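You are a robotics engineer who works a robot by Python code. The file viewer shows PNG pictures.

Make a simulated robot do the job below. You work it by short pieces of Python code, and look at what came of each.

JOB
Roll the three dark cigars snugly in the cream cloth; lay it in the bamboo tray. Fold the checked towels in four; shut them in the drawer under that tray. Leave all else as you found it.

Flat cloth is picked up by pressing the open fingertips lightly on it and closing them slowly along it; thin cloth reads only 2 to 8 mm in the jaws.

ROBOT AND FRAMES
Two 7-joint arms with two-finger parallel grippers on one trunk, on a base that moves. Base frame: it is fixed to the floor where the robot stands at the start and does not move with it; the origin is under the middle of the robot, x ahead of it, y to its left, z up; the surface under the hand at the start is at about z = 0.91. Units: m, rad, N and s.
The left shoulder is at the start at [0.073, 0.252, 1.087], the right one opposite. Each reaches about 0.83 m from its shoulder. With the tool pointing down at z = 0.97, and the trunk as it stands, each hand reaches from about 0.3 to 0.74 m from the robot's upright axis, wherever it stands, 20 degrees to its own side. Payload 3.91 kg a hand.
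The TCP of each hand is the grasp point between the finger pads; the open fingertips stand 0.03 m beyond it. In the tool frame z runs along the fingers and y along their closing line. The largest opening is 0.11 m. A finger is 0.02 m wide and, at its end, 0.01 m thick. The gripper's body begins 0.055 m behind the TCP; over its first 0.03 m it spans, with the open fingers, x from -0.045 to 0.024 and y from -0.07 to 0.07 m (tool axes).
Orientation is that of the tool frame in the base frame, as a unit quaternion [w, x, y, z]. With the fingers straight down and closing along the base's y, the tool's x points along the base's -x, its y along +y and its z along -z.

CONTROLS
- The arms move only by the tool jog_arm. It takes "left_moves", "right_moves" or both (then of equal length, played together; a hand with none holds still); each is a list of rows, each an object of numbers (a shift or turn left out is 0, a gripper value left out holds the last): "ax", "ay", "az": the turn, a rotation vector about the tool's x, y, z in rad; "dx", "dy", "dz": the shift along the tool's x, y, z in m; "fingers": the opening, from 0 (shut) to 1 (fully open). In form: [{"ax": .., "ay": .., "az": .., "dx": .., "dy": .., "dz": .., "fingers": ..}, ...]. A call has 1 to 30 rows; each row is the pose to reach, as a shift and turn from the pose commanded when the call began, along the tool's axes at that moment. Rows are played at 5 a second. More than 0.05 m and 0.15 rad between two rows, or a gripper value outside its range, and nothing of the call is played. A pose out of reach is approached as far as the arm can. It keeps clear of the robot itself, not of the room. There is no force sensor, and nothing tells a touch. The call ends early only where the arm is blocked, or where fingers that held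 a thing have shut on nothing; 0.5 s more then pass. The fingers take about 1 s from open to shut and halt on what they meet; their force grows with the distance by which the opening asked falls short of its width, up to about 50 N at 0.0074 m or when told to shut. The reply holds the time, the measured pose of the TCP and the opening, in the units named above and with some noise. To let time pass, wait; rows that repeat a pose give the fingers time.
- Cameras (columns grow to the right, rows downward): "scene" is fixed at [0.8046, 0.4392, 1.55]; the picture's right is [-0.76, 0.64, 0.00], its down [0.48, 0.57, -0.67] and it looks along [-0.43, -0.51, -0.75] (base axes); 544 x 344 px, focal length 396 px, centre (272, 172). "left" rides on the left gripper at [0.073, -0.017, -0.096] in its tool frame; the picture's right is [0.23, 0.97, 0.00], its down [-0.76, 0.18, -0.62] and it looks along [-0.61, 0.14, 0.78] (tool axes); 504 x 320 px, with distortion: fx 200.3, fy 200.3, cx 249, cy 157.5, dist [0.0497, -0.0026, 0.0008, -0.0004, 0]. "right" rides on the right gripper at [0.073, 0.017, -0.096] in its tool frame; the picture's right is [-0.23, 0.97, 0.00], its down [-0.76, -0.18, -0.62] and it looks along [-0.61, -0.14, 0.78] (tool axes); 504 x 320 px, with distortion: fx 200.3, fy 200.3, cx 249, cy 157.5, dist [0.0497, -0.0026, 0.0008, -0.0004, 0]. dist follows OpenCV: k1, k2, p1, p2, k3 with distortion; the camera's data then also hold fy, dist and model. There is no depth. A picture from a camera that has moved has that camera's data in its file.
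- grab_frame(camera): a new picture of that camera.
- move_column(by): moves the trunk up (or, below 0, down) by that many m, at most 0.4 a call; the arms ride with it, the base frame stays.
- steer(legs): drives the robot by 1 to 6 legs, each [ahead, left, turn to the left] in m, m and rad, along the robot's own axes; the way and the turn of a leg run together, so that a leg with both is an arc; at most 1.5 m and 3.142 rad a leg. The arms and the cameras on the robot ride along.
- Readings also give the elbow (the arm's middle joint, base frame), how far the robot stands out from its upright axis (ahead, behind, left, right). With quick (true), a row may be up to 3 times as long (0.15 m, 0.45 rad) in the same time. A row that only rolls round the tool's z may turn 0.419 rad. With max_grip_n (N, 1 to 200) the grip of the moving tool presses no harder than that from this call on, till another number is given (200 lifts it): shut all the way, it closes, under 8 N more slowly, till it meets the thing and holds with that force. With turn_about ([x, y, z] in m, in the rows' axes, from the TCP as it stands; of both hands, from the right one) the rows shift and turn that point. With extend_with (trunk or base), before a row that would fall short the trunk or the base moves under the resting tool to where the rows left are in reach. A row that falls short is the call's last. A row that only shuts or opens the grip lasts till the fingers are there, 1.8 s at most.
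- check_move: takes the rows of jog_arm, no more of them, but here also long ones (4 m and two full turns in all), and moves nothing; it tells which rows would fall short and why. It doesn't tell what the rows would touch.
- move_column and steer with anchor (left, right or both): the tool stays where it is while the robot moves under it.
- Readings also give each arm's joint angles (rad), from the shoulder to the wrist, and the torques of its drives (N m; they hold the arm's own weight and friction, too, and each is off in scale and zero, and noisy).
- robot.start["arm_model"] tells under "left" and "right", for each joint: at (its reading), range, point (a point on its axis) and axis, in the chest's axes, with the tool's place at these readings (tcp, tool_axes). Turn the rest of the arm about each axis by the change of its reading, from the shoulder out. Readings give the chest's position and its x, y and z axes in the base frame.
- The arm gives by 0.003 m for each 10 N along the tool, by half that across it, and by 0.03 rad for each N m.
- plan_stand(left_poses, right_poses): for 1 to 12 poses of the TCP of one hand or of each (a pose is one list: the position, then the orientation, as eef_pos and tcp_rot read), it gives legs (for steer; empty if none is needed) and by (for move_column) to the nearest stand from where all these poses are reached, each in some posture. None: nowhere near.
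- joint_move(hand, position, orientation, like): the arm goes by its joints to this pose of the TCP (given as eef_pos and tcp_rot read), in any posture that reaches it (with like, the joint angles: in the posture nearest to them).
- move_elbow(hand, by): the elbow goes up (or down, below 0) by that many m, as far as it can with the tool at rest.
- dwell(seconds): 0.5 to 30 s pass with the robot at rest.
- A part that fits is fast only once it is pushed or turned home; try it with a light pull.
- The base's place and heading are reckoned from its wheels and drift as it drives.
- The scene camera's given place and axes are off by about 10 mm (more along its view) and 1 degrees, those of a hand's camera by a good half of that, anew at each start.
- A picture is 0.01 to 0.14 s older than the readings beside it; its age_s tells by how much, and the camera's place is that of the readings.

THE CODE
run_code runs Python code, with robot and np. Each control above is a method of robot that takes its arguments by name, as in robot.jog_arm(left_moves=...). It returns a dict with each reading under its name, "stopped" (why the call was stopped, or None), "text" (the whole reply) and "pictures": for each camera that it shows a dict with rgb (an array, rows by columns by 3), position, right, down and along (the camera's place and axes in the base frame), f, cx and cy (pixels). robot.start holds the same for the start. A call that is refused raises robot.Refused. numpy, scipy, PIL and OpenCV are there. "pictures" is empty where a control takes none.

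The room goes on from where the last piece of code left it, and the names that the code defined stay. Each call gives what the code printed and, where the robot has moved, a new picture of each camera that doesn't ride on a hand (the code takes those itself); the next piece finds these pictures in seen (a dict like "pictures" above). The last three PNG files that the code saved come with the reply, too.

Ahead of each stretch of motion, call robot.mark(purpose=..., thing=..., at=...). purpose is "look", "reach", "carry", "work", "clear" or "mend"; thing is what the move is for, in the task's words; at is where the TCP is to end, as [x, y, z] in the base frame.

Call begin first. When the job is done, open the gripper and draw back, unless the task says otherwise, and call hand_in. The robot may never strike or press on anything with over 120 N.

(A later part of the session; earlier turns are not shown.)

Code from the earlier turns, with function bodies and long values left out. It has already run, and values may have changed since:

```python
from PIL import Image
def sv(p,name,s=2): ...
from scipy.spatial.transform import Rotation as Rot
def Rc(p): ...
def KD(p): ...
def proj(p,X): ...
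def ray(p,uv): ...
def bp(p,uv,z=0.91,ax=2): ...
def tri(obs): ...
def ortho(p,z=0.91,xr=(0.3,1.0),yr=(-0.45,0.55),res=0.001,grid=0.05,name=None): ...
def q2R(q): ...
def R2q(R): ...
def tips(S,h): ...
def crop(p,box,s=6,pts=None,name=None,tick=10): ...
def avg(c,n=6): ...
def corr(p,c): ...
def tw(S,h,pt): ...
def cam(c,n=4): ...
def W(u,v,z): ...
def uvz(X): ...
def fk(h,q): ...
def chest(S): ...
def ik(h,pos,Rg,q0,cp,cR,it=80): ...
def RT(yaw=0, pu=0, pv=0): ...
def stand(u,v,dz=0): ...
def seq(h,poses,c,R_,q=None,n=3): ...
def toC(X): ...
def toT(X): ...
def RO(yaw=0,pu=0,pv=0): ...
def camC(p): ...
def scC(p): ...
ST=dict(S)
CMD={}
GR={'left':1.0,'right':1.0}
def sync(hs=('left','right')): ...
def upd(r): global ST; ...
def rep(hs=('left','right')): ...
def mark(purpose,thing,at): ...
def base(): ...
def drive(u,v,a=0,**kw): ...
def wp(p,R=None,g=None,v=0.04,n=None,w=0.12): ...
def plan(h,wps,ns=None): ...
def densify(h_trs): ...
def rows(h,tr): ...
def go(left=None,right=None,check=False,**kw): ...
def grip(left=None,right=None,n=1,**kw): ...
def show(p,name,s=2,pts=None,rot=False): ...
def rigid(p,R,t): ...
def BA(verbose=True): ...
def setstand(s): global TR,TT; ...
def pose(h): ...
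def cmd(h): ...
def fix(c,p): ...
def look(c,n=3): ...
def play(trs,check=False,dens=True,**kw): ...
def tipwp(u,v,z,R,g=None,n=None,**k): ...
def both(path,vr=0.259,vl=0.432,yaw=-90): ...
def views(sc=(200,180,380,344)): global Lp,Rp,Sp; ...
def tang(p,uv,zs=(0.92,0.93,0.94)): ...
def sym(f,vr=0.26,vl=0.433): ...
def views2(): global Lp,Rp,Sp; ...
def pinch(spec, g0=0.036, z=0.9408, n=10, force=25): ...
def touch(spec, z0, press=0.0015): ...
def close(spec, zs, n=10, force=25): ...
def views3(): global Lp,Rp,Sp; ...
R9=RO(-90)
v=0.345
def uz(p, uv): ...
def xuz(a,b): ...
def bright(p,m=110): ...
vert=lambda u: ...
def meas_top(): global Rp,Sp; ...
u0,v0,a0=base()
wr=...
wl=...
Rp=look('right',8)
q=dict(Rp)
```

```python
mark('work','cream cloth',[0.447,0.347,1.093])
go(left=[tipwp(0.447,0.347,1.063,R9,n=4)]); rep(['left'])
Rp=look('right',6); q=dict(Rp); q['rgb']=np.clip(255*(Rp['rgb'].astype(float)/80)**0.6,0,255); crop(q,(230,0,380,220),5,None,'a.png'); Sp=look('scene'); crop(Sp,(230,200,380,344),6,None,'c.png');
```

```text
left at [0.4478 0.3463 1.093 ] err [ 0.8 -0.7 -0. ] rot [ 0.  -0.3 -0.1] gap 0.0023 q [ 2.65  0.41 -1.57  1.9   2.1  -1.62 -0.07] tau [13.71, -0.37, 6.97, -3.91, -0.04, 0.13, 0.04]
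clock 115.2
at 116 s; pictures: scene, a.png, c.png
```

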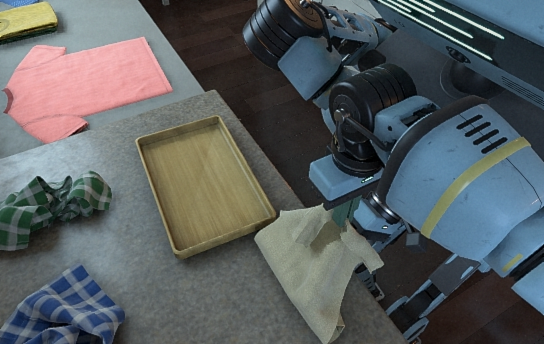

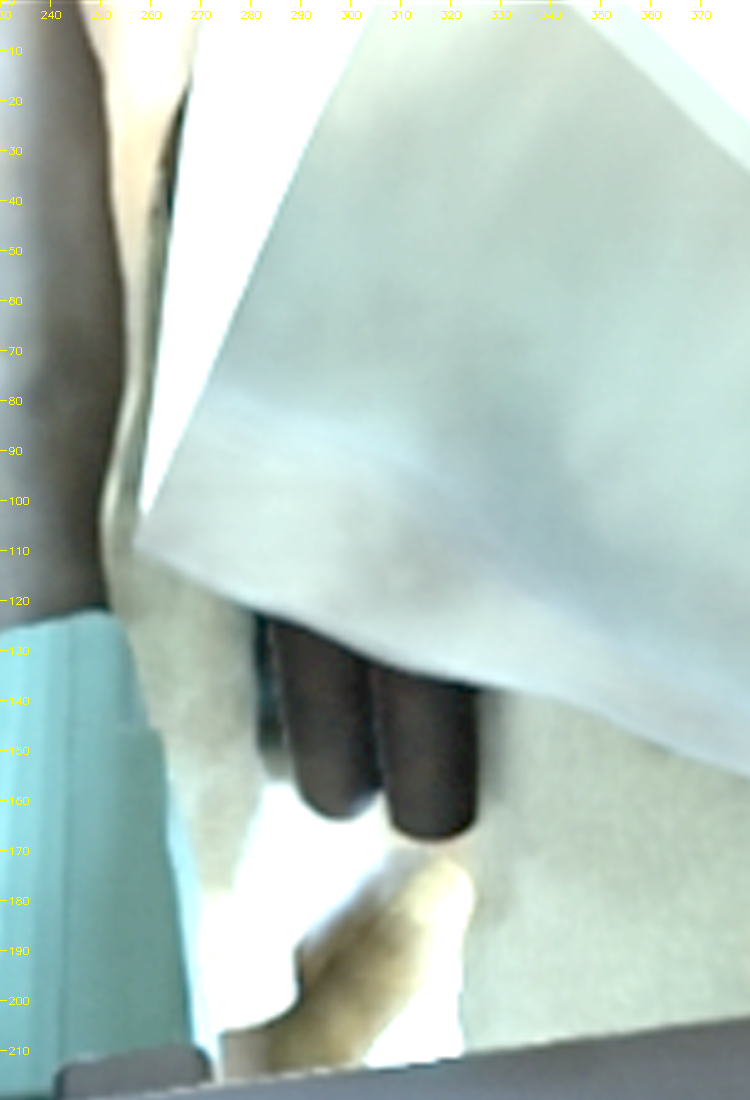

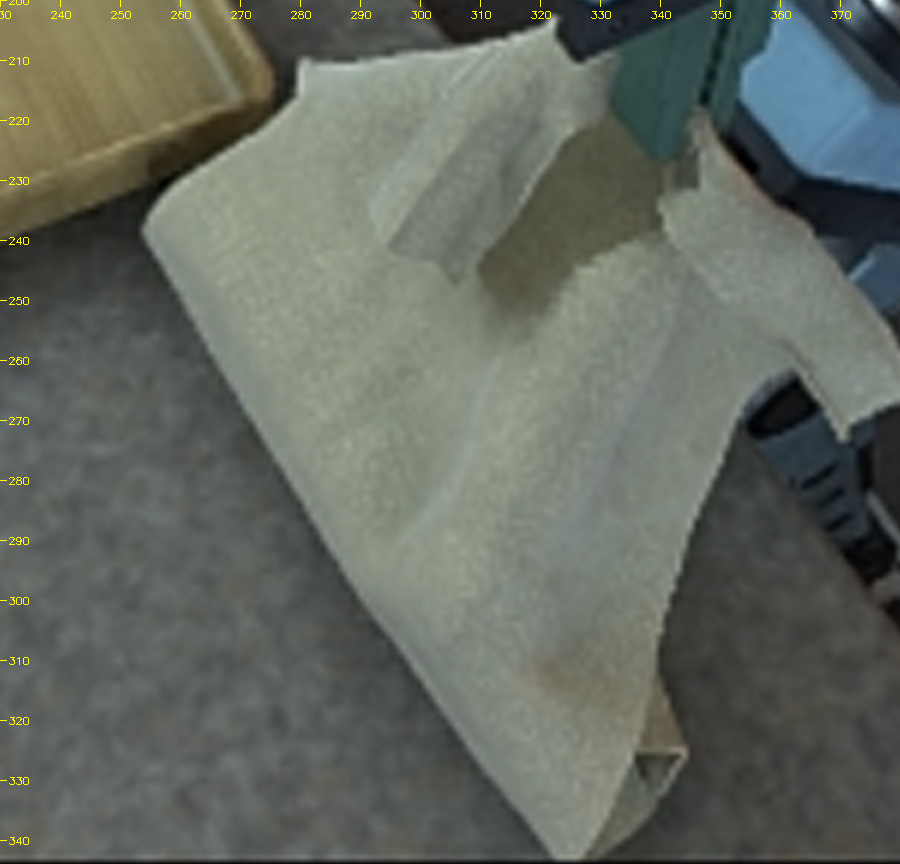

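```python
print('left end',bp(Sp,[(344,325),(336,325),(340,334),(328,342),(336.5,332)],0.452,1))
for uv in[(297,161),(316,166)]: print(uv,[bp(Rp,[uv],vv,1)[0].round(4).tolist() for vv in(0.267,0.275)])
print('flap right end',bp(Rp,[(275,206),(289,200),(289,187)],0.24,1))
for uv in[(250,100),(255,60),(260,60),(281,140),(246,2)]: print(uv,[bp(Rp,[uv],z)[0].round(3).tolist() for z in(0.92,0.935)])
print('front',[bp(Sp,[(289,298),(270,265),(305,322)],z)[:,:2].round(4).tolist() for z in(0.92,)])
```

```text
left end [[0.4988 0.452  0.9542]
 [0.5178 0.452  0.98  ]
 [0.4994 0.452  0.9165]
 [0.5218 0.452  0.9131]
 [0.5103 0.452  0.9409]]
(297, 161) [[0.5156, 0.267, 0.9155], [0.5083, 0.275, 0.9211]]
(316, 166) [[0.5185, 0.267, 0.937], [0.5111, 0.275, 0.9414]]
flap right end [[0.4672 0.24   0.9174]
 [0.4822 0.24   0.9251]
 [0.4975 0.24   0.9142]]
(250, 100) [[0.465, 0.364, 0.92], [0.452, 0.372, 0.935]]
(255, 60) [[0.477, 0.386, 0.92], [0.462, 0.391, 0.935]]
(260, 60) [[0.481, 0.385, 0.92], [0.466, 0.39, 0.935]]
(281, 140) [[0.49, 0.314, 0.92], [0.473, 0.329, 0.935]]
(246, 2) [[0.478, 0.416, 0.92], [0.463, 0.416, 0.935]]
front [[[0.5396, 0.3641], [0.5375, 0.2967], [0.538, 0.4103]]]
at 116 s; pictures: none, as the robot has not moved
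```

```python
mark('work','cream cloth',[0.473,0.345,0.95])
wr=[tipwp(0.468,v,0.9235,RO(-90,-49),n=2),tipwp(0.488,v,0.926,RO(-90,-56),n=3),tipwp(0.498,v,0.935,RO(-90,-59),n=3)]
r=go(right=wr,check=True)
if 'every row' in r['text']:
    go(right=wr); rep()
    Rp=look('right',4); q=dict(Rp); q['rgb']=np.clip(255*(Rp['rgb'].astype(float)/120)**0.6,0,255); crop(q,(150,0,400,220),4,None,'a.png'); Sp=look('scene'); crop(Sp,(230,200,380,344),6,None,'c.png');
```

```text
8 rows: every row is in reach
left at [0.4479 0.3461 1.093 ] err [ 0.9 -0.9 -0. ] rot [ 0.1 -0.2 -0.1] gap 0.0023 q [ 2.64  0.41 -1.57  1.9   2.1  -1.62 -0.08] tau [14.28, -0.1, 6.84, -3.54, -0.01, 0.1, 0.0]
right at [0.4737 0.3444 0.9503] err [ 1.4 -0.6 -0.1] rot [ 0.   0.1 -0.1] gap 0.0 q [ 2.61 -0.14 -1.98  2.17 -2.18  1.61  0.83] tau [13.11, 4.62, 5.28, -2.21, -0.52, 1.01, 0.14]
clock 118.0
at 118 s; pictures: scene, a.png, c.png
```

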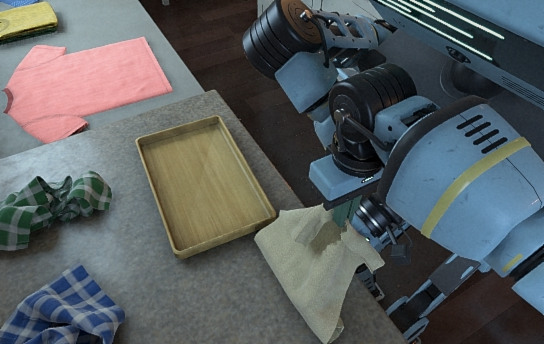

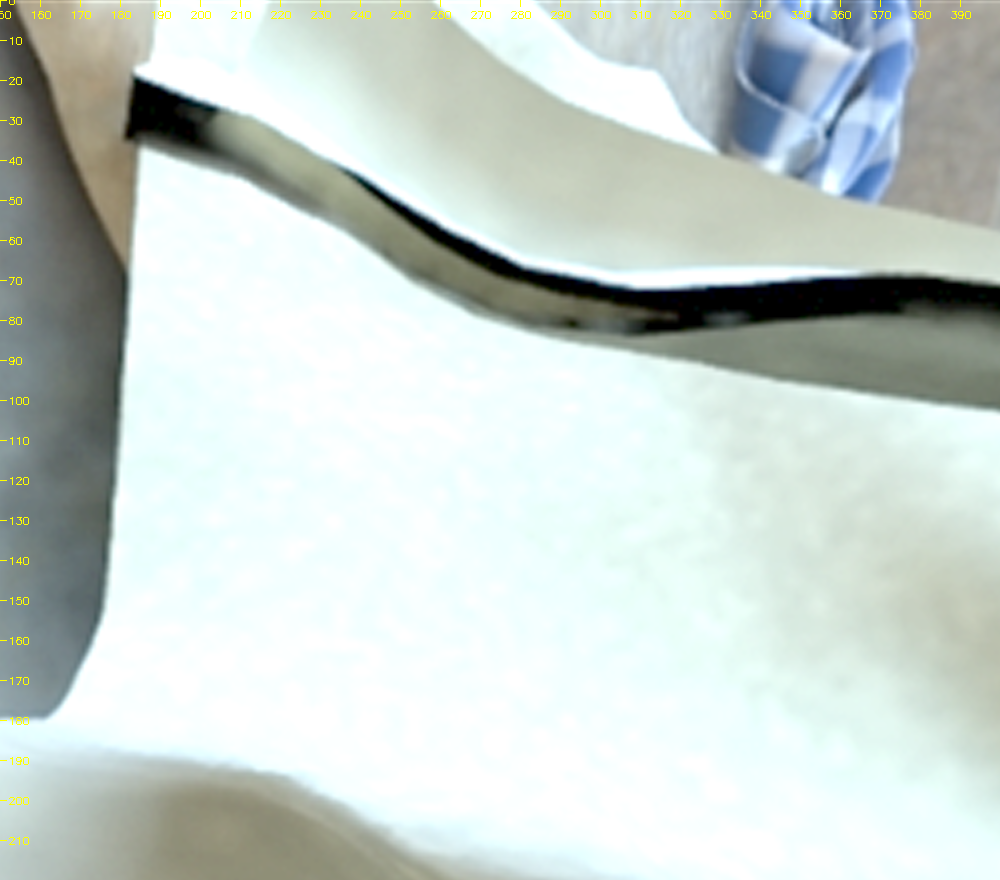

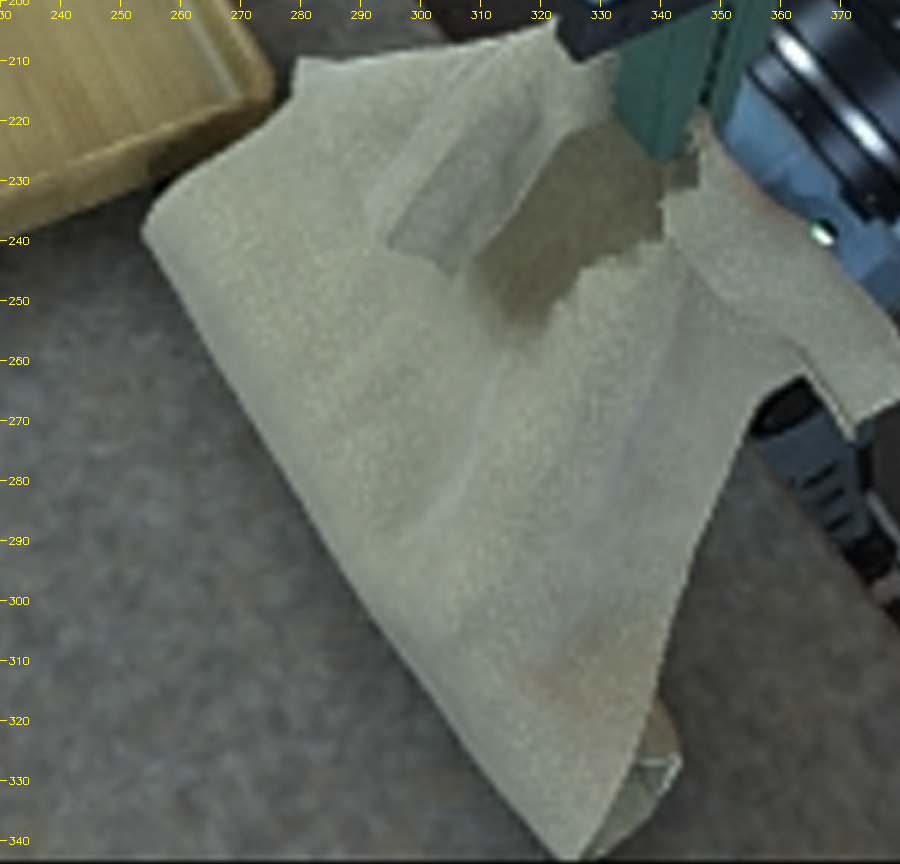

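```python
mark('clear','cream cloth',[0.427,0.335,0.95])
go(right=[tipwp(0.478,v,0.938,RO(-90,-54),n=2),tipwp(0.448,0.338,0.932,RO(-90,-44),n=3)]); rep(['right'])
Rp=look('right',4); q=dict(Rp); q['rgb']=np.clip(255*(Rp['rgb'].astype(float)/140)**0.6,0,255); crop(q,(150,0,400,220),4,None,'a.png'); Sp=look('scene'); crop(Sp,(230,200,380,344),6,None,'c.png');
```

```text
right at [0.428  0.3377 0.954 ] err [ 0.9 -0.3  0.4] rot [0.1 0.  0. ] gap 0.0 q [ 2.58 -0.06 -1.82  2.22 -1.94  1.56  0.75] tau [11.35, 3.83, 6.01, -2.06, -0.55, 0.56, 0.03]
clock 119.3
at 119 s; pictures: scene, a.png, c.png
```

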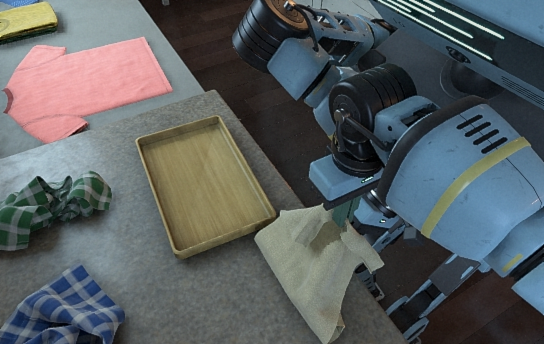

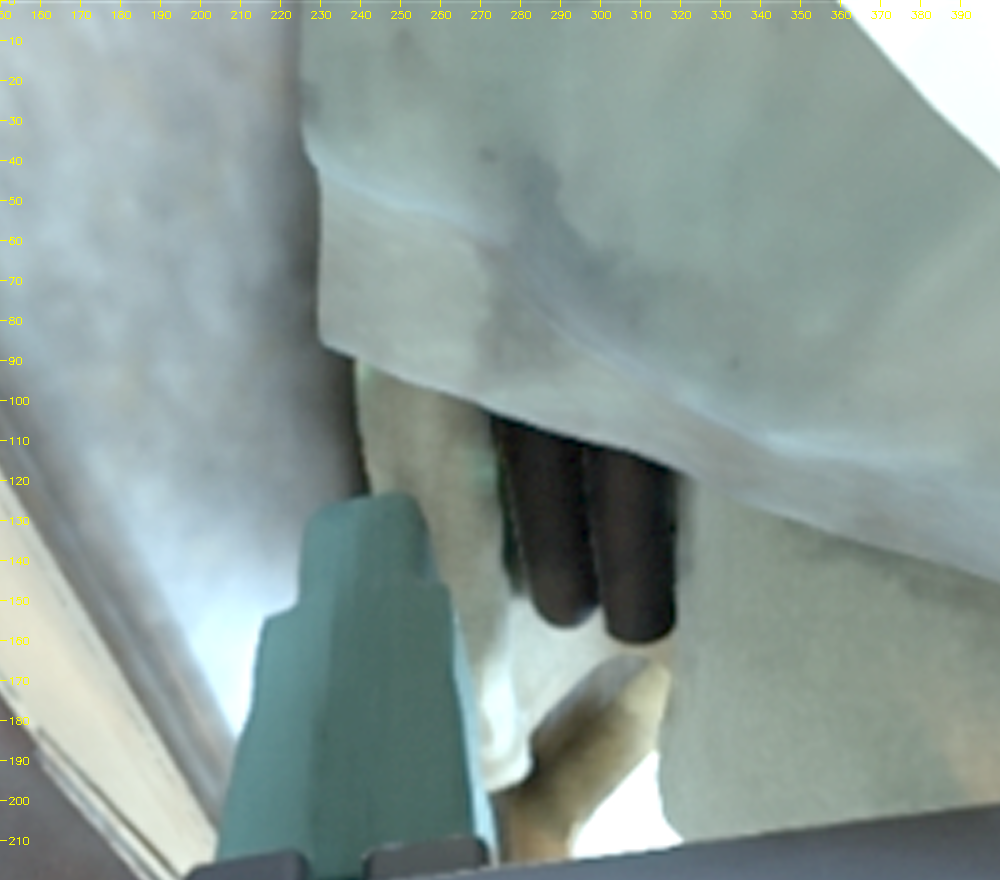

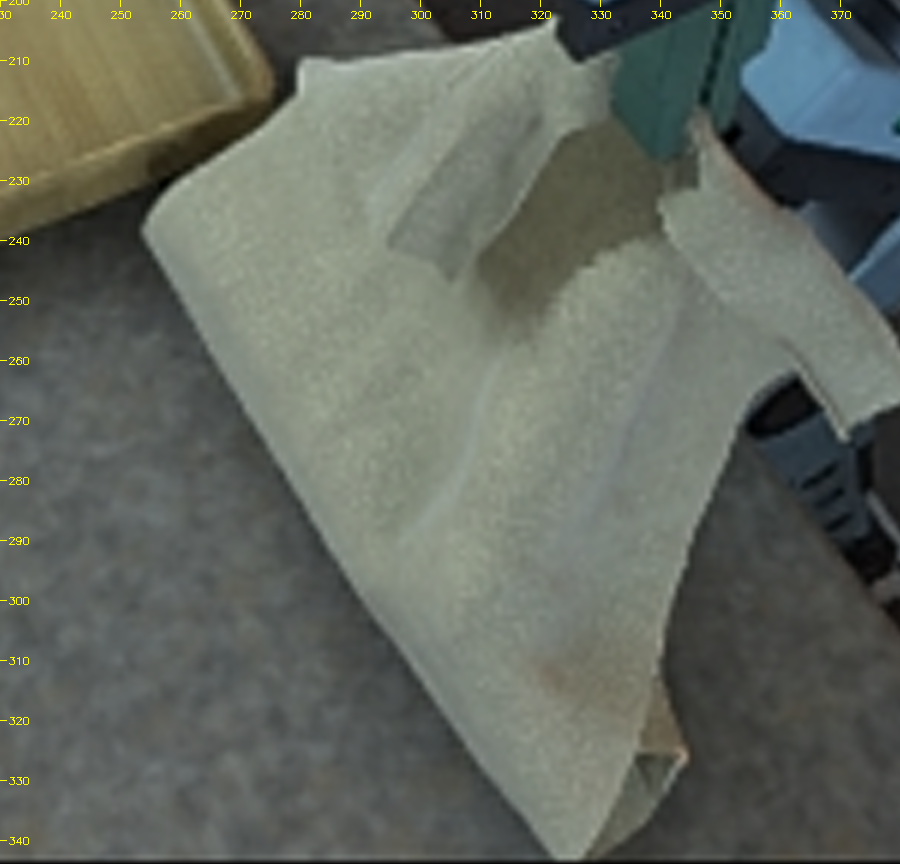

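```python
import time,datetime,os
print(datetime.datetime.utcfromtimestamp(os.path.getmtime('scene.png')))
```

```text
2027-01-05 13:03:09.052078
at 119 s; pictures: none, as the robot has not moved
```

```python
wl=[tipwp(u,0.347,z,R9,n=n) for u,z,n in[(0.52,1.078,3),(0.60,1.062,3),(0.665,1.005,3),(0.695,0.945,3),(0.703,0.918,2)]]
wr=[tipwp(0.448,0.338,0.934,RO(-90,-44),n=3),tipwp(0.452,0.34,0.95,RO(-90,-36),0.02,n=3),tipwp(0.48,0.343,0.968,RO(-90,-18),0.05,n=3),tipwp(0.513,0.345,0.968,RO(-90,-3),0.055,n=3),tipwp(0.52,0.345,0.96,R9,0.055,n=2)]
r=go(left=wl,right=wr,check=True)
if 'every row' in r['text']:
    mark('mend','cream cloth',[0.703,0.347,0.948])
    go(left=wl,right=wr,max_grip_n=25); rep()
    Rp=look('right'); Lp=look('left'); crop(Rp,(100,0,400,230),3,None,'a.png',tick=20); crop(Lp,(0,0,400,230),2,None,'b.png',tick=20)
```

```text
14 rows: every row is in reach
left at [0.704  0.3461 0.9478] err [ 1.  -0.9 -0.2] rot [ 0.2 -0.1  0. ] gap 0.0023 q [ 2.26  0.06 -1.74  0.82  1.79 -1.56 -0.82] tau [21.64, -0.11, 5.46, -1.18, -0.06, 0.11, 0.03]
right at [0.5212 0.3441 0.9897] err [ 1.2 -0.9 -0.3] rot [ 0.  -0.2  0. ] gap 0.0536 q [ 2.38  0.09 -1.62  1.52 -1.3   1.56 -0.14] tau [17.17, 1.42, 7.92, -2.33, 0.06, 0.33, -0.06]
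clock 122.6
at 123 s; pictures: scene, a.png, b.png
```

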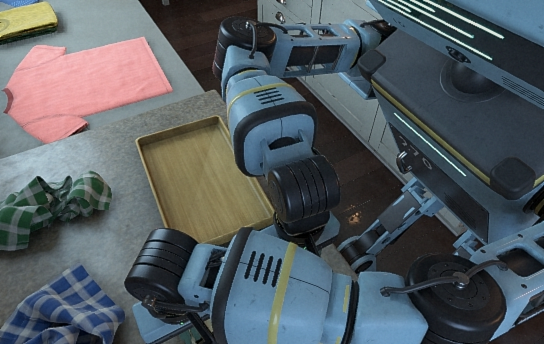

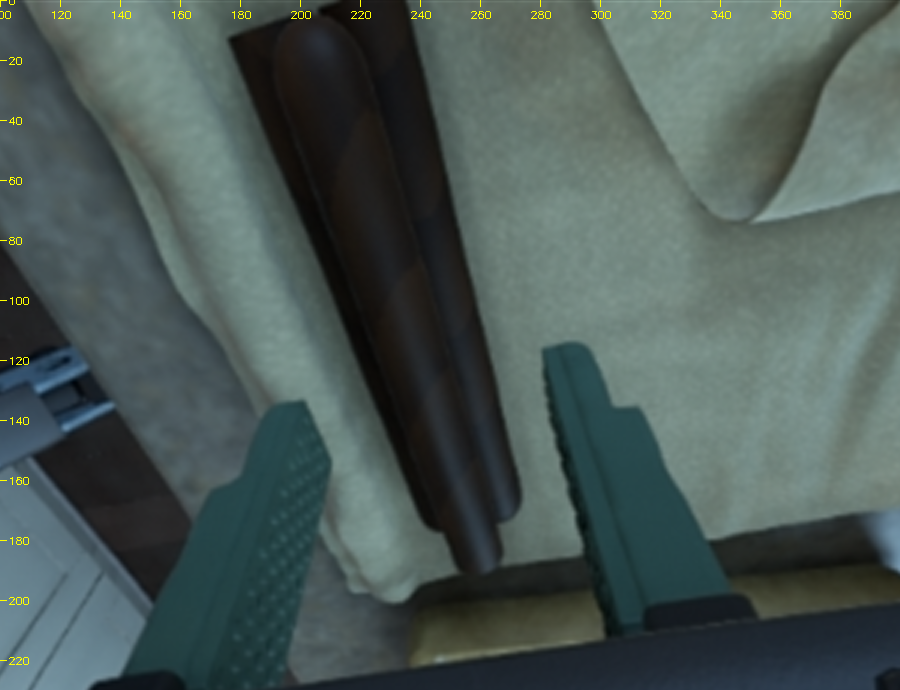

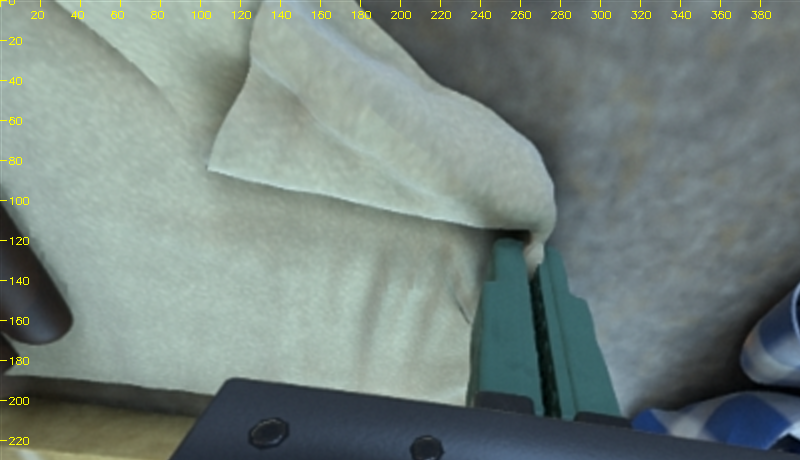

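```python
Rp=look('right',6)
q=dict(Rp); q['rgb']=np.clip((Rp['rgb'].astype(float)-10)*1.7,0,255)
ortho(q,0.9215,xr=(0.44,0.70),yr=(0.22,0.43),res=0.0004,grid=0.02,name='a.png')
print('dogear',bp(Lp,[(104,85),(124,30),(130,2)],0.925), bp(Rp,[(351,73),(300,2)],0.92))
```

```text
dogear [[0.6067 0.3622 0.925 ]
 [0.6221 0.3929 0.925 ]
 [0.6267 0.4048 0.925 ]] [[0.6064 0.3564 0.92  ]
 [0.5716 0.4073 0.92  ]]
at 123 s; pictures: a.png
```

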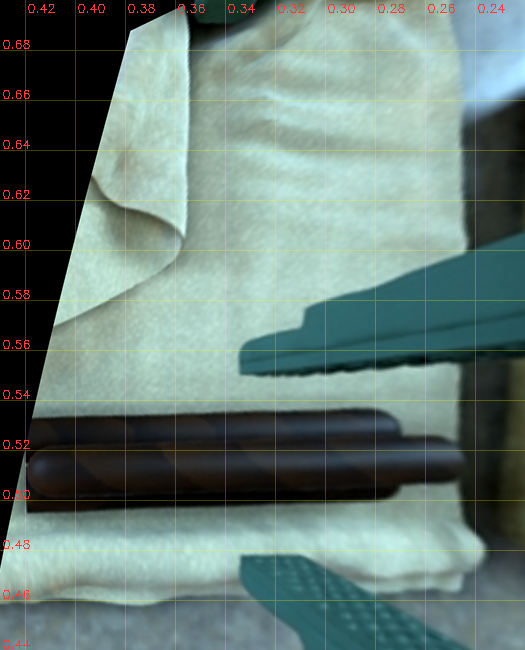

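```python
print(tri([(Lp,(104,85)),(Rp,(351,73))]))
print(xuz(uz(Lp,(104,85)),uz(Rp,(351,73))))
print(bp(Lp,[(160,97),(200,106),(245,114)],0.92),bp(Rp,[(400,64),(460,55)],0.92))
show(Lp,'b.png',2)
```

```text
(array([0.605 , 0.3591, 0.9225]), [0.0017, 0.0017])
[0.6053 0.9226]
[[0.635  0.3597 0.92  ]
 [0.6596 0.3592 0.92  ]
 [0.6893 0.36   0.92  ]] [[0.6399 0.3542 0.92  ]
 [0.6781 0.3502 0.92  ]]
at 123 s; pictures: b.png
```

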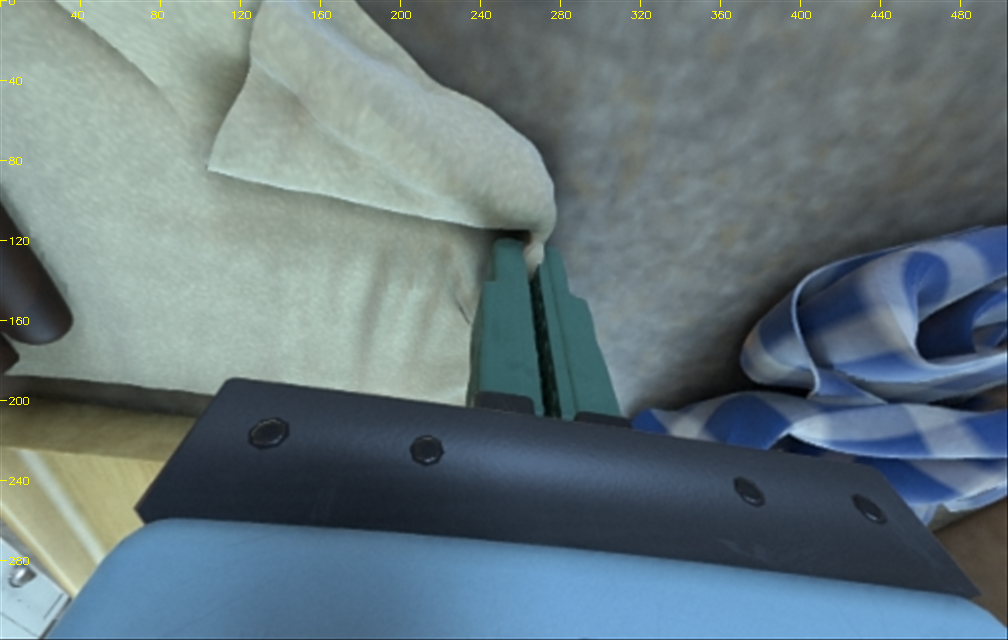

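```python
mark('mend','cream cloth',[0.72,0.48,0.96])
wl=[tipwp(0.706,0.345,0.92,R9,0.024,n=2),tipwp(0.70,0.338,0.94,R9,0.024,n=2),tipwp(0.655,0.334,0.93,R9,0.02,n=2),tipwp(0.652,0.342,0.915,R9,0.02,n=2),tipwp(0.66,0.39,0.917,R9,n=3),tipwp(0.69,0.44,0.921,R9,n=3),tipwp(0.715,0.475,0.93,R9,n=3)]
go(left=wl); rep(['left'])
Rp=look('right'); Lp=look('left'); show(Lp,'b.png',2)
```

```text
clock: 124.9
left_eef_pos: [0.7078, 0.208, 0.9547]
left_tcp_rot: [0.001, 0.772, 0.636, 0.002]
left_finger_gap: 0.0209
left_joint angles: [2.431, 0.133, -1.963, 1.148, 2.009, -1.403, -0.654]
left_joint torques: [19.92, -0.15, 6.59, -3.4, 0.06, 0.02, -0.05]
left_elbow: [0.5469, 0.4691, 1.1831]
left hand out of reach, approached as far as the arm can: row 7 (row 7: the arm would meet the other arm; short by 0.007 m and 0.0 rad)
right_eef_pos: [0.5774, 0.2387, 0.9922]
right_tcp_rot: [0.001, 0.771, 0.637, 0.001]
right_finger_gap: 0.0536
right_joint angles: [2.381, 0.089, -1.616, 1.524, -1.299, 1.564, -0.145]
right_joint torques: [18.25, 1.88, 7.36, -1.39, 0.02, 0.22, 0.08]
right_elbow: [0.4481, -0.0419, 1.176]
left joints allow a turn about the tool's z of: [0.0, -0.873]
trunk travel left (down, up): [-0.351, 0.163]
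robot x, y, heading: [0.108, 0.2815, -0.199]
stands out: [0.65, 0.31, 0.34, 0.32]
chest position: [0.1644, 0.2706, 1.0973]
chest axes: [[0.8438, -0.1662, -0.5102], [0.1933, 0.9811, 0.0001], [0.5006, -0.0987, 0.86]]
Traceback (most recent call last):
  File "code65", line 4, in <module>
    go(left=wl); rep(['left'])
    ~~^^^^^^^^^
  File "code9", line 93, in go
    return play(trs,check,**kw)
  File "code12", line 28, in play
    sync(list(trs)); raise RuntimeError('move ended short')
                     ^^^^^^^^^^^^^^^^^^^^^^^^^^^^^^^^^^^^^^
RuntimeError: move ended short
at 125 s; pictures: scene
```

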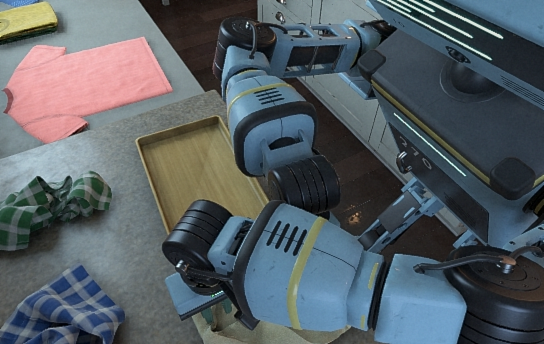

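```python
GR['left']=0.02/0.11
wl=[tipwp(0.654,0.342,0.915,R9,0.02,n=3),tipwp(0.66,0.39,0.917,R9,n=3),tipwp(0.69,0.44,0.921,R9,n=3),tipwp(0.712,0.475,0.93,R9,n=3)]
wr=[tipwp(0.515,0.345,0.96,RO(-90,-10,-8),n=3),tipwp(0.515,0.345,0.96,RO(-90,-10,-8),n=3),tipwp(0.516,0.345,0.96,RO(-90,-4,-3),n=3),tipwp(0.517,0.345,0.958,R9,0.05,n=3)]
r=go(left=wl,right=wr,check=True)
if 'every row' in r['text']:
    go(left=wl,right=wr); rep()
    Rp=look('right'); Lp=look('left'); show(Lp,'b.png',2); show(Rp,'a.png',2)
```

```text
12 rows: every row is in reach
left at [0.7124 0.476  0.9596] err [ 0.4  1.  -0.4] rot [-0.2  0.5  0. ] gap 0.0197 q [ 2.4   0.32 -1.99  0.98  1.98 -1.47 -0.99] tau [21.5, -1.54, 5.88, -2.62, -0.12, 0.16, 0.05]
right at [0.5182 0.3445 0.988 ] err [ 1.2 -0.5  0. ] rot [0.2 0.1 0. ] gap 0.0508 q [ 2.39  0.09 -1.63  1.54 -1.28  1.55 -0.14] tau [17.86, 1.75, 7.9, -2.04, -0.07, 0.11, 0.01]
clock 127.9
at 128 s; pictures: scene, b.png, a.png
```

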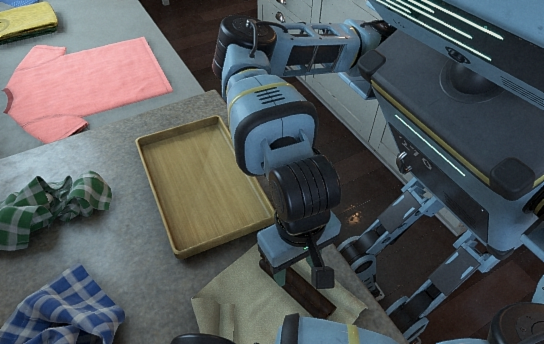

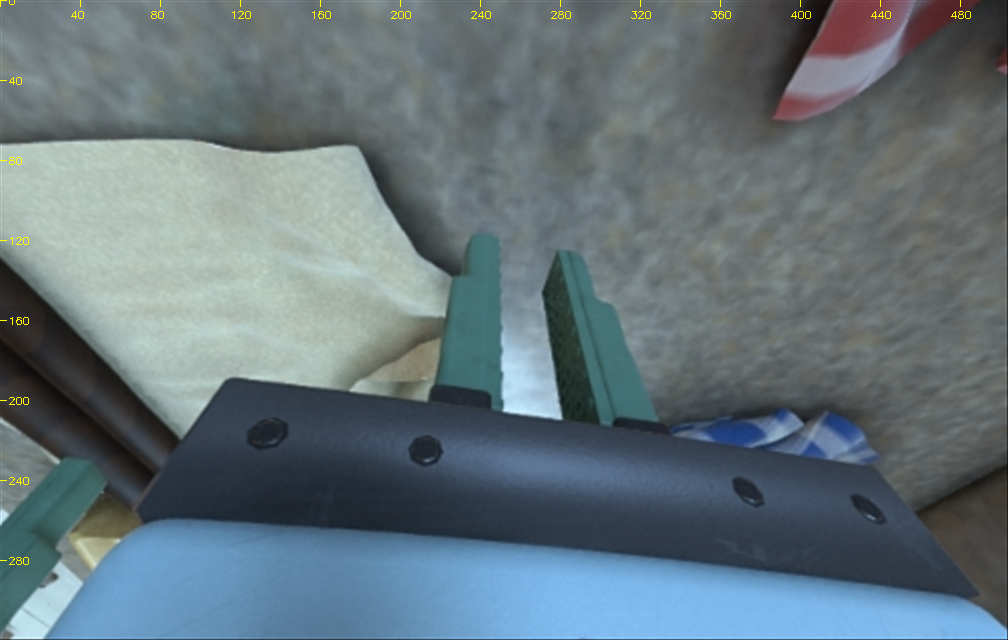

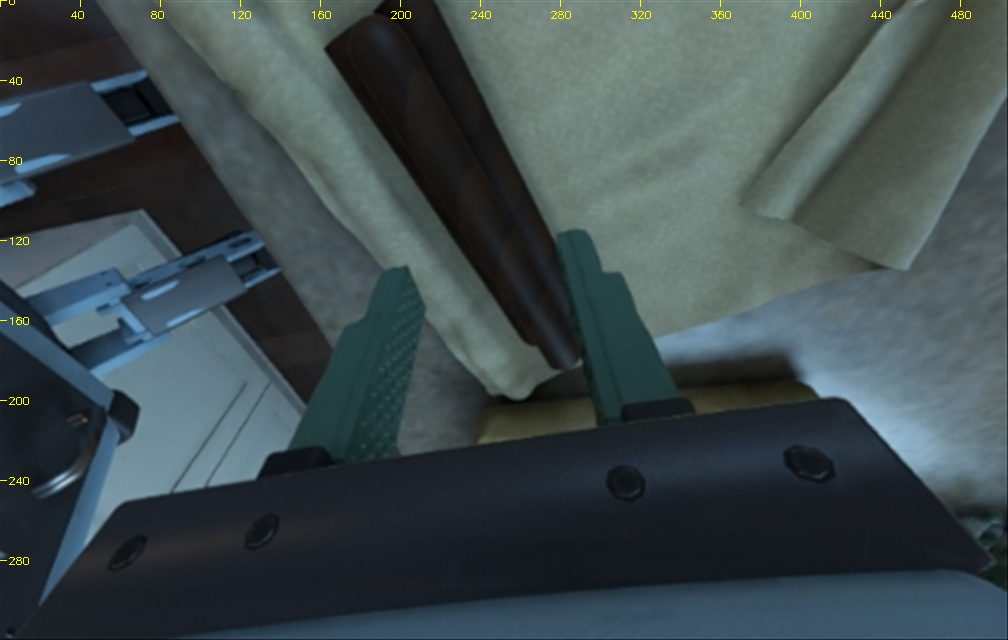

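```python
Sp=look('scene')
def mosaic(ps,z,xr,yr,res,grid=0.05,name='a.png',gain=None):
    ims=[]
    for i,p in enumerate(ps):
        q=dict(p)
        if gain: q['rgb']=np.clip(p['rgb'].astype(float)*gain[i],0,255)
        ims.append(ortho(q,z,xr,yr,res,grid))
    Image.fromarray(np.concatenate(ims,1)).save(name)
mosaic([Lp,Rp,Sp],0.915,(0.42,0.80),(0.2,0.58),0.0008,gain=[1,1.5,1.3])
```

```text
at 128 s; pictures: a.png
```

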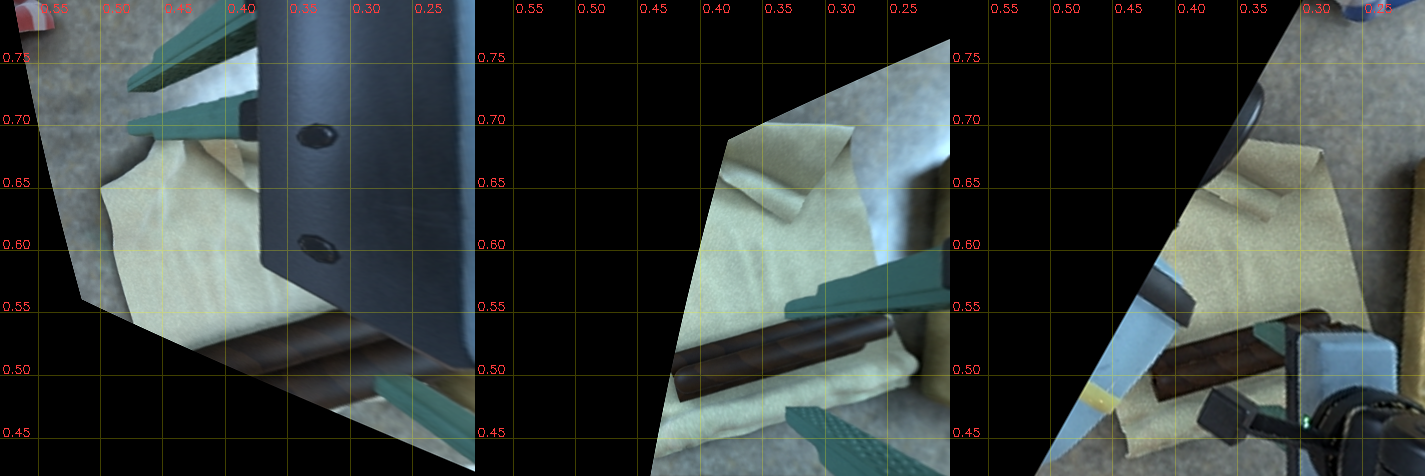

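```python
a=bp(Rp,[(163,24),(262,167)],0.9215); b=bp(Rp,[(218,2),(278,112)],0.9215); print(a,b)
ang=np.degrees(np.arctan2(a[1,0]-a[0,0],a[0,1]-a[1,1])); ang2=np.degrees(np.arctan2(b[1,0]-b[0,0],b[0,1]-b[1,1])); print(ang,ang2)
A=np.radians((ang+ang2)/2); E1=np.array([np.cos(A),np.sin(A),0]); E2=np.array([-np.sin(A),np.cos(A),0])
s_mid=(np.mean(a@E1)+np.mean(b@E1))/2; t_mid=a[0]@E2-0.076; print(np.mean(b@E1)-np.mean(a@E1),s_mid,t_mid,s_mid*E1+t_mid*E2)
Ad=np.degrees(A)
def RA(pu=0,yaw=-90): return Rot.from_euler('z',A).as_matrix()@RO(yaw,pu)
def tw_(s,t,z,pu=0,g=None,n=None):
    p=s*E1+t*E2; return tipwp(p[0],p[1],z,RA(pu),g,n)
mark('mend','dark cigars',(s_mid+0.032)*E1+t_mid*E2+[0,0,0.946])
go(right=[tw_(s_mid,t_mid,0.945,0,0.044,2),tw_(s_mid,t_mid,0.917,0,0.044,4)])
go(right=[tw_(s_mid,t_mid,0.917,0,0.031,3),tw_(s_mid,t_mid,0.917,0,0.031,2)],max_grip_n=5); rep(['right'])
Rp=look('right'); crop(Rp,(100,0,400,230),3,None,'a.png',tick=20);
```

```text
[[0.4816 0.4162 0.9215]
 [0.5214 0.283  0.9215]] [[0.5192 0.4192 0.9215]
 [0.5455 0.3401 0.9215]]
16.629158130368094 18.40201952995793
0.03850325765141649 0.6026964093609941 0.17597876890016056 [0.5218 0.3492 0.    ]
right at [0.5225 0.3493 0.947 ] err [0.7 0.1 0. ] rot [-0.1  0.3  0. ] gap 0.0354 q [ 2.31  0.08 -1.65  1.53 -1.36  1.52 -0.44] tau [18.22, 1.24, 7.13, -1.38, 0.01, 0.16, 0.01]
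clock 136.0
at 136 s; pictures: scene, a.png
```

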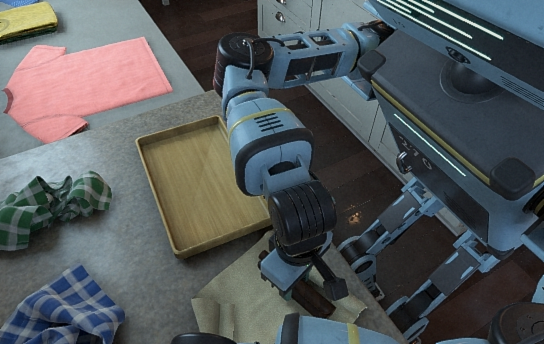

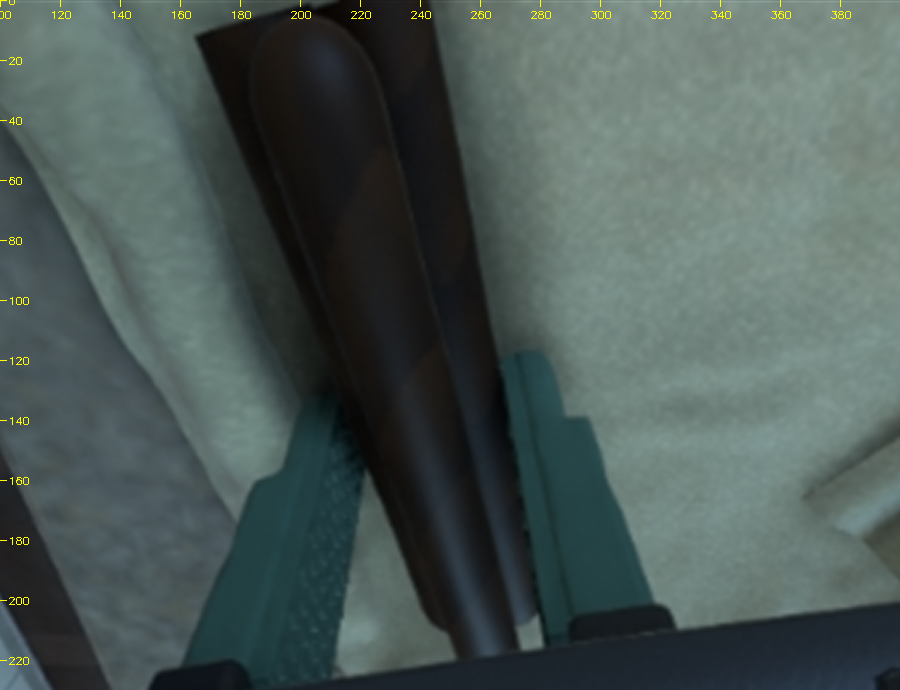

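```python
p0,_=cmd('right'); A=np.radians(15.2); E1=np.array([np.cos(A),np.sin(A),0]); E2=np.array([-np.sin(A),np.cos(A),0])
s0_=p0@E1; t0_=p0@E2; SC_=s0_+0.033; TC_=0.205; print(s0_,t0_)
go(right=[tw_(s0_+0.002,t0_,0.9215,0,None,2),tw_(SC_-0.002,TC_,0.9215,0,None,4),tw_(SC_,TC_,0.9168,0,None,2)])
grip(right=0.044)
mark('reach','cream cloth',(SC_-0.065)*E1+(TC_-0.086)*E2+[0,0,0.975])
wr=[tw_(SC_,TC_,0.955,0,0.044,3),tw_(SC_-0.03,TC_-0.04,0.962,0,0.04,2),tw_(SC_-0.062,TC_-0.084,0.945,0,0.04,3)]
wl=[tipwp(0.64,0.52,0.96,RO(-85),0.03,3),tipwp(0.50,0.50,0.96,RA(),0.04,4),tw_(SC_-0.062,TC_+0.086,0.945,0,0.04,3)]
r=go(left=wl,right=wr,check=True)
if 'every row' in r['text']:
    go(left=wl,right=wr,max_grip_n=25); rep()
    Rp=look('right'); Lp=look('left'); crop(Rp,(120,0,420,200),3,None,'a.png',tick=20); crop(Lp,(160,40,400,210),4,None,'b.png',tick=20)
```

```text
0.5950940868275938 0.2001862052766961
10 rows: every row is in reach
left at [0.4699 0.4284 0.9758] err [-0.1 -0.8  0.8] rot [-0.1  0.2  0.2] gap 0.0409 q [ 2.57  0.65 -1.85  2.11  1.9  -1.4   0.07] tau [14.06, -1.41, 7.26, -2.6, 0.09, 0.14, -0.03]
right at [0.5155 0.2646 0.975 ] err [ 1.  -0.6  0. ] rot [0.2 0.  0.2] gap 0.0415 q [ 2.36  0.33 -1.63  1.76 -1.33  1.55 -0.42] tau [17.43, 0.54, 8.22, -2.18, 0.14, 0.31, -0.03]
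clock 141.1
at 141 s; pictures: scene, a.png, b.png
```

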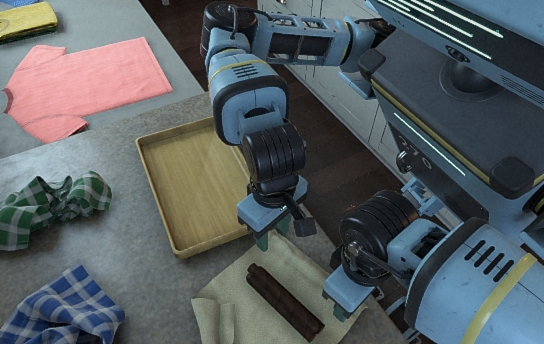

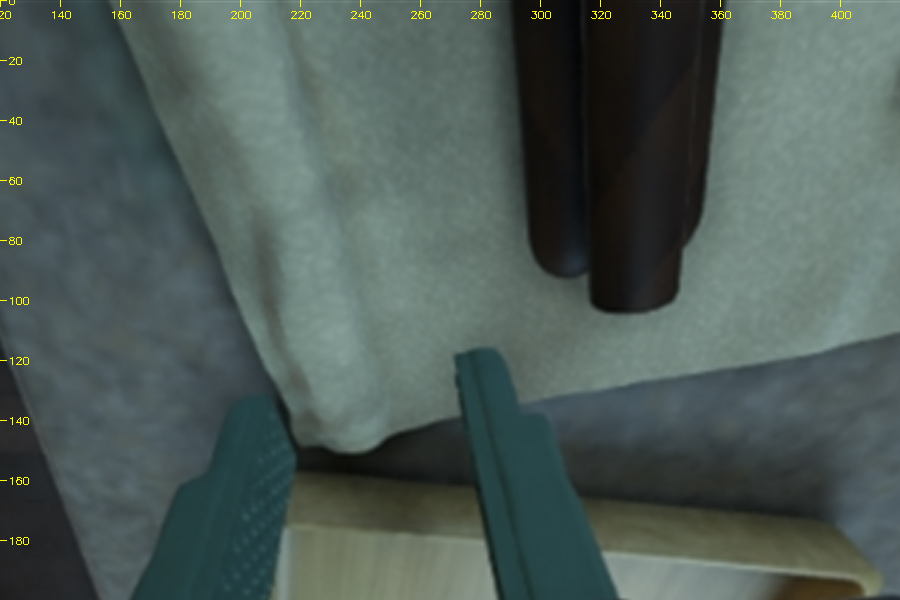

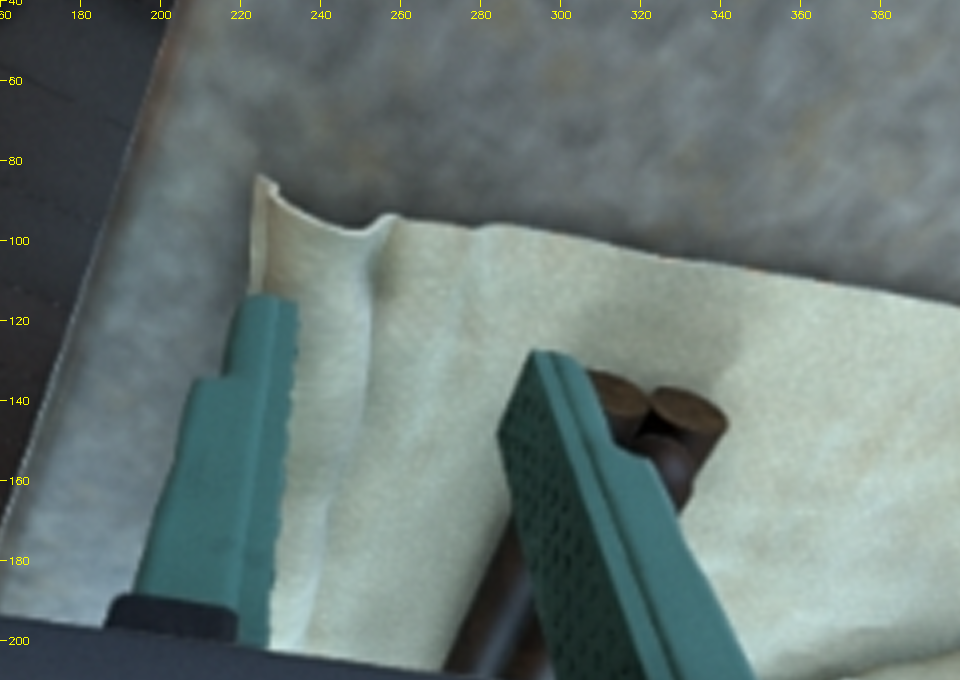

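```python
st=lambda X:np.c_[X@E1,X@E2].round(4).tolist()
print('R edge',st(bp(Rp,[(159,2),(198,97),(218,145)],0.914)),'R base',st(bp(Rp,[(226,30),(250,125),(250,145)],0.914)),'cig',st(bp(Rp,[(291,5),(296,75),(360,5)],0.9215)))
print('L edge',st(bp(Lp,[(224,84),(222,112)],0.914)),'L base',st(bp(Lp,[(258,94),(253,140),(245,180)],0.914)),'cig',st(bp(Lp,[(332,143),(313,139)],0.9215)))
print(SC_)
```

```text
R edge [[0.535, 0.2019], [0.5355, 0.1446], [0.5363, 0.0986]] R base [[0.5689, 0.1811], [0.5691, 0.1122], [0.5647, 0.0921]] cig [[0.6086, 0.1847], [0.6088, 0.1467], [0.6459, 0.1756]]
L edge [[0.533, 0.3081], [0.5346, 0.2845]] L base [[0.5606, 0.3063], [0.5668, 0.2626], [0.5704, 0.2091]] cig [[0.6357, 0.2796], [0.6174, 0.28]]
0.6280940868275938
at 141 s; pictures: none, as the robot has not moved
```

```python
TRr,TLl=0.112,0.295
cs=lambda s,t:tuple((s*E1+t*E2)[:2])
mark('work','cream cloth',0.5645*E1+TRr*E2+[0,0,0.941])
go(right=[tw_(0.5515,TRr,0.935,0,0.034,2),tw_(0.5515,TRr,0.917,0,0.034,2)],left=[tw_(0.5515,TLl,0.935,0,0.034,2),tw_(0.5515,TLl,0.917,0,0.034,2)])
zs=touch({'right':(cs(0.5515,TRr),RA(),0.034),'left':(cs(0.5515,TLl),RA(),0.034)},{'right':0.941,'left':0.9395})
close({h:0.013*E1[:2] for h in('right','left')},zs,n=8)
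assert min(ST['left_finger_gap'],ST['right_finger_gap'])>0.001
def both2(path): return dict(right=[tw_(s,TRr,z,pu,None,n) for s,z,pu,n in path],left=[tw_(s,TLl,z,pu,None,n) for s,z,pu,n in path])
a_=0.618
path=[(a_-0.050,0.928,0,2),(a_-0.038,0.946,0,2),(a_-0.011,0.959,6,3),(a_+0.012,0.956,18,3),(a_+0.024,0.950,28,3),(a_+0.030,0.943,35,2)]
r=go(**both2(path),check=True)
```

```text
right cmd 0.9410 give 1.3 mm
left cmd 0.9395 give 2.9 mm
right at [0.5156 0.2562 0.9423] err [0.3 0.1 1.5] rot [-0.  -0.3  0.3] gap 0.0026 q [ 2.31  0.35 -1.66  1.8  -1.4   1.51 -0.41] tau [15.67, 0.29, 6.46, -1.6, -0.12, 0.16, 0.07]
left at [0.4669 0.4327 0.9427] err [-0.5  0.1  1.8] rot [-0.3  0.3 -0. ] gap 0.0026 q [ 2.52  0.66 -1.9   2.14  1.82 -1.34  0.09] tau [13.48, -1.57, 6.17, -1.77, -0.2, 0.03, 0.0]
clock 145.6
15 rows: right hand would fall short: row 15 (row 15: the arm would meet the robot's body; short by 0.008 m and 0.07 rad; no clear posture reaches the last pose from here; it does with the base 0.1 m ahead and 0.0 to the left; it does with the tool turned by [0.332, -0.349, -0.209] rad about the base axes; with extend_with the robot looks for a place from which the rows are in reach)
at 146 s; pictures: scene
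```

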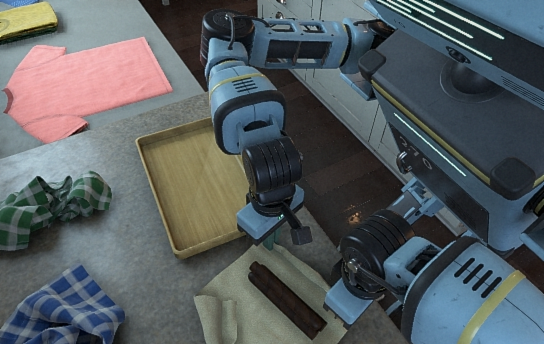

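```python
path=[(a_-0.050,0.928,0,2),(a_-0.038,0.946,0,2),(a_-0.011,0.959,6,3),(a_+0.012,0.956,16,3),(a_+0.024,0.950,24,3),(a_+0.030,0.943,28,2)]
r=go(**both2(path),check=True)
if 'every row' in r['text']:
    mark('work','cream cloth',(a_+0.044)*E1+TRr*E2+[0,0,0.97])
    go(**both2(path)); rep()
    Rp=look('right'); Lp=look('left'); crop(bright(Rp,160),(120,0,340,200),4,None,'a.png',tick=20); crop(Lp,(180,50,340,210),5,None,'b.png',tick=20)
```

```text
15 rows: every row is in reach
left at [0.5617 0.4587 0.9702] err [0.1 0.5 0.7] rot [-0.2  0.2  0. ] gap 0.0026 q [ 2.36  0.55 -1.83  1.41  2.25 -1.7  -0.46] tau [19.56, -1.63, 7.51, -1.23, 0.3, -0.03, 0.07]
right at [0.6105 0.2815 0.9693] err [ 0.9 -0.2 -0.2] rot [ 0.1 -0.1  0. ] gap 0.0026 q [ 2.24 -0.14 -1.72  0.61 -1.12  2.02 -1.04] tau [21.49, 2.01, 3.65, -0.96, 0.06, 0.58, 0.08]
clock 149.1
at 149 s; pictures: scene, a.png, b.png
```

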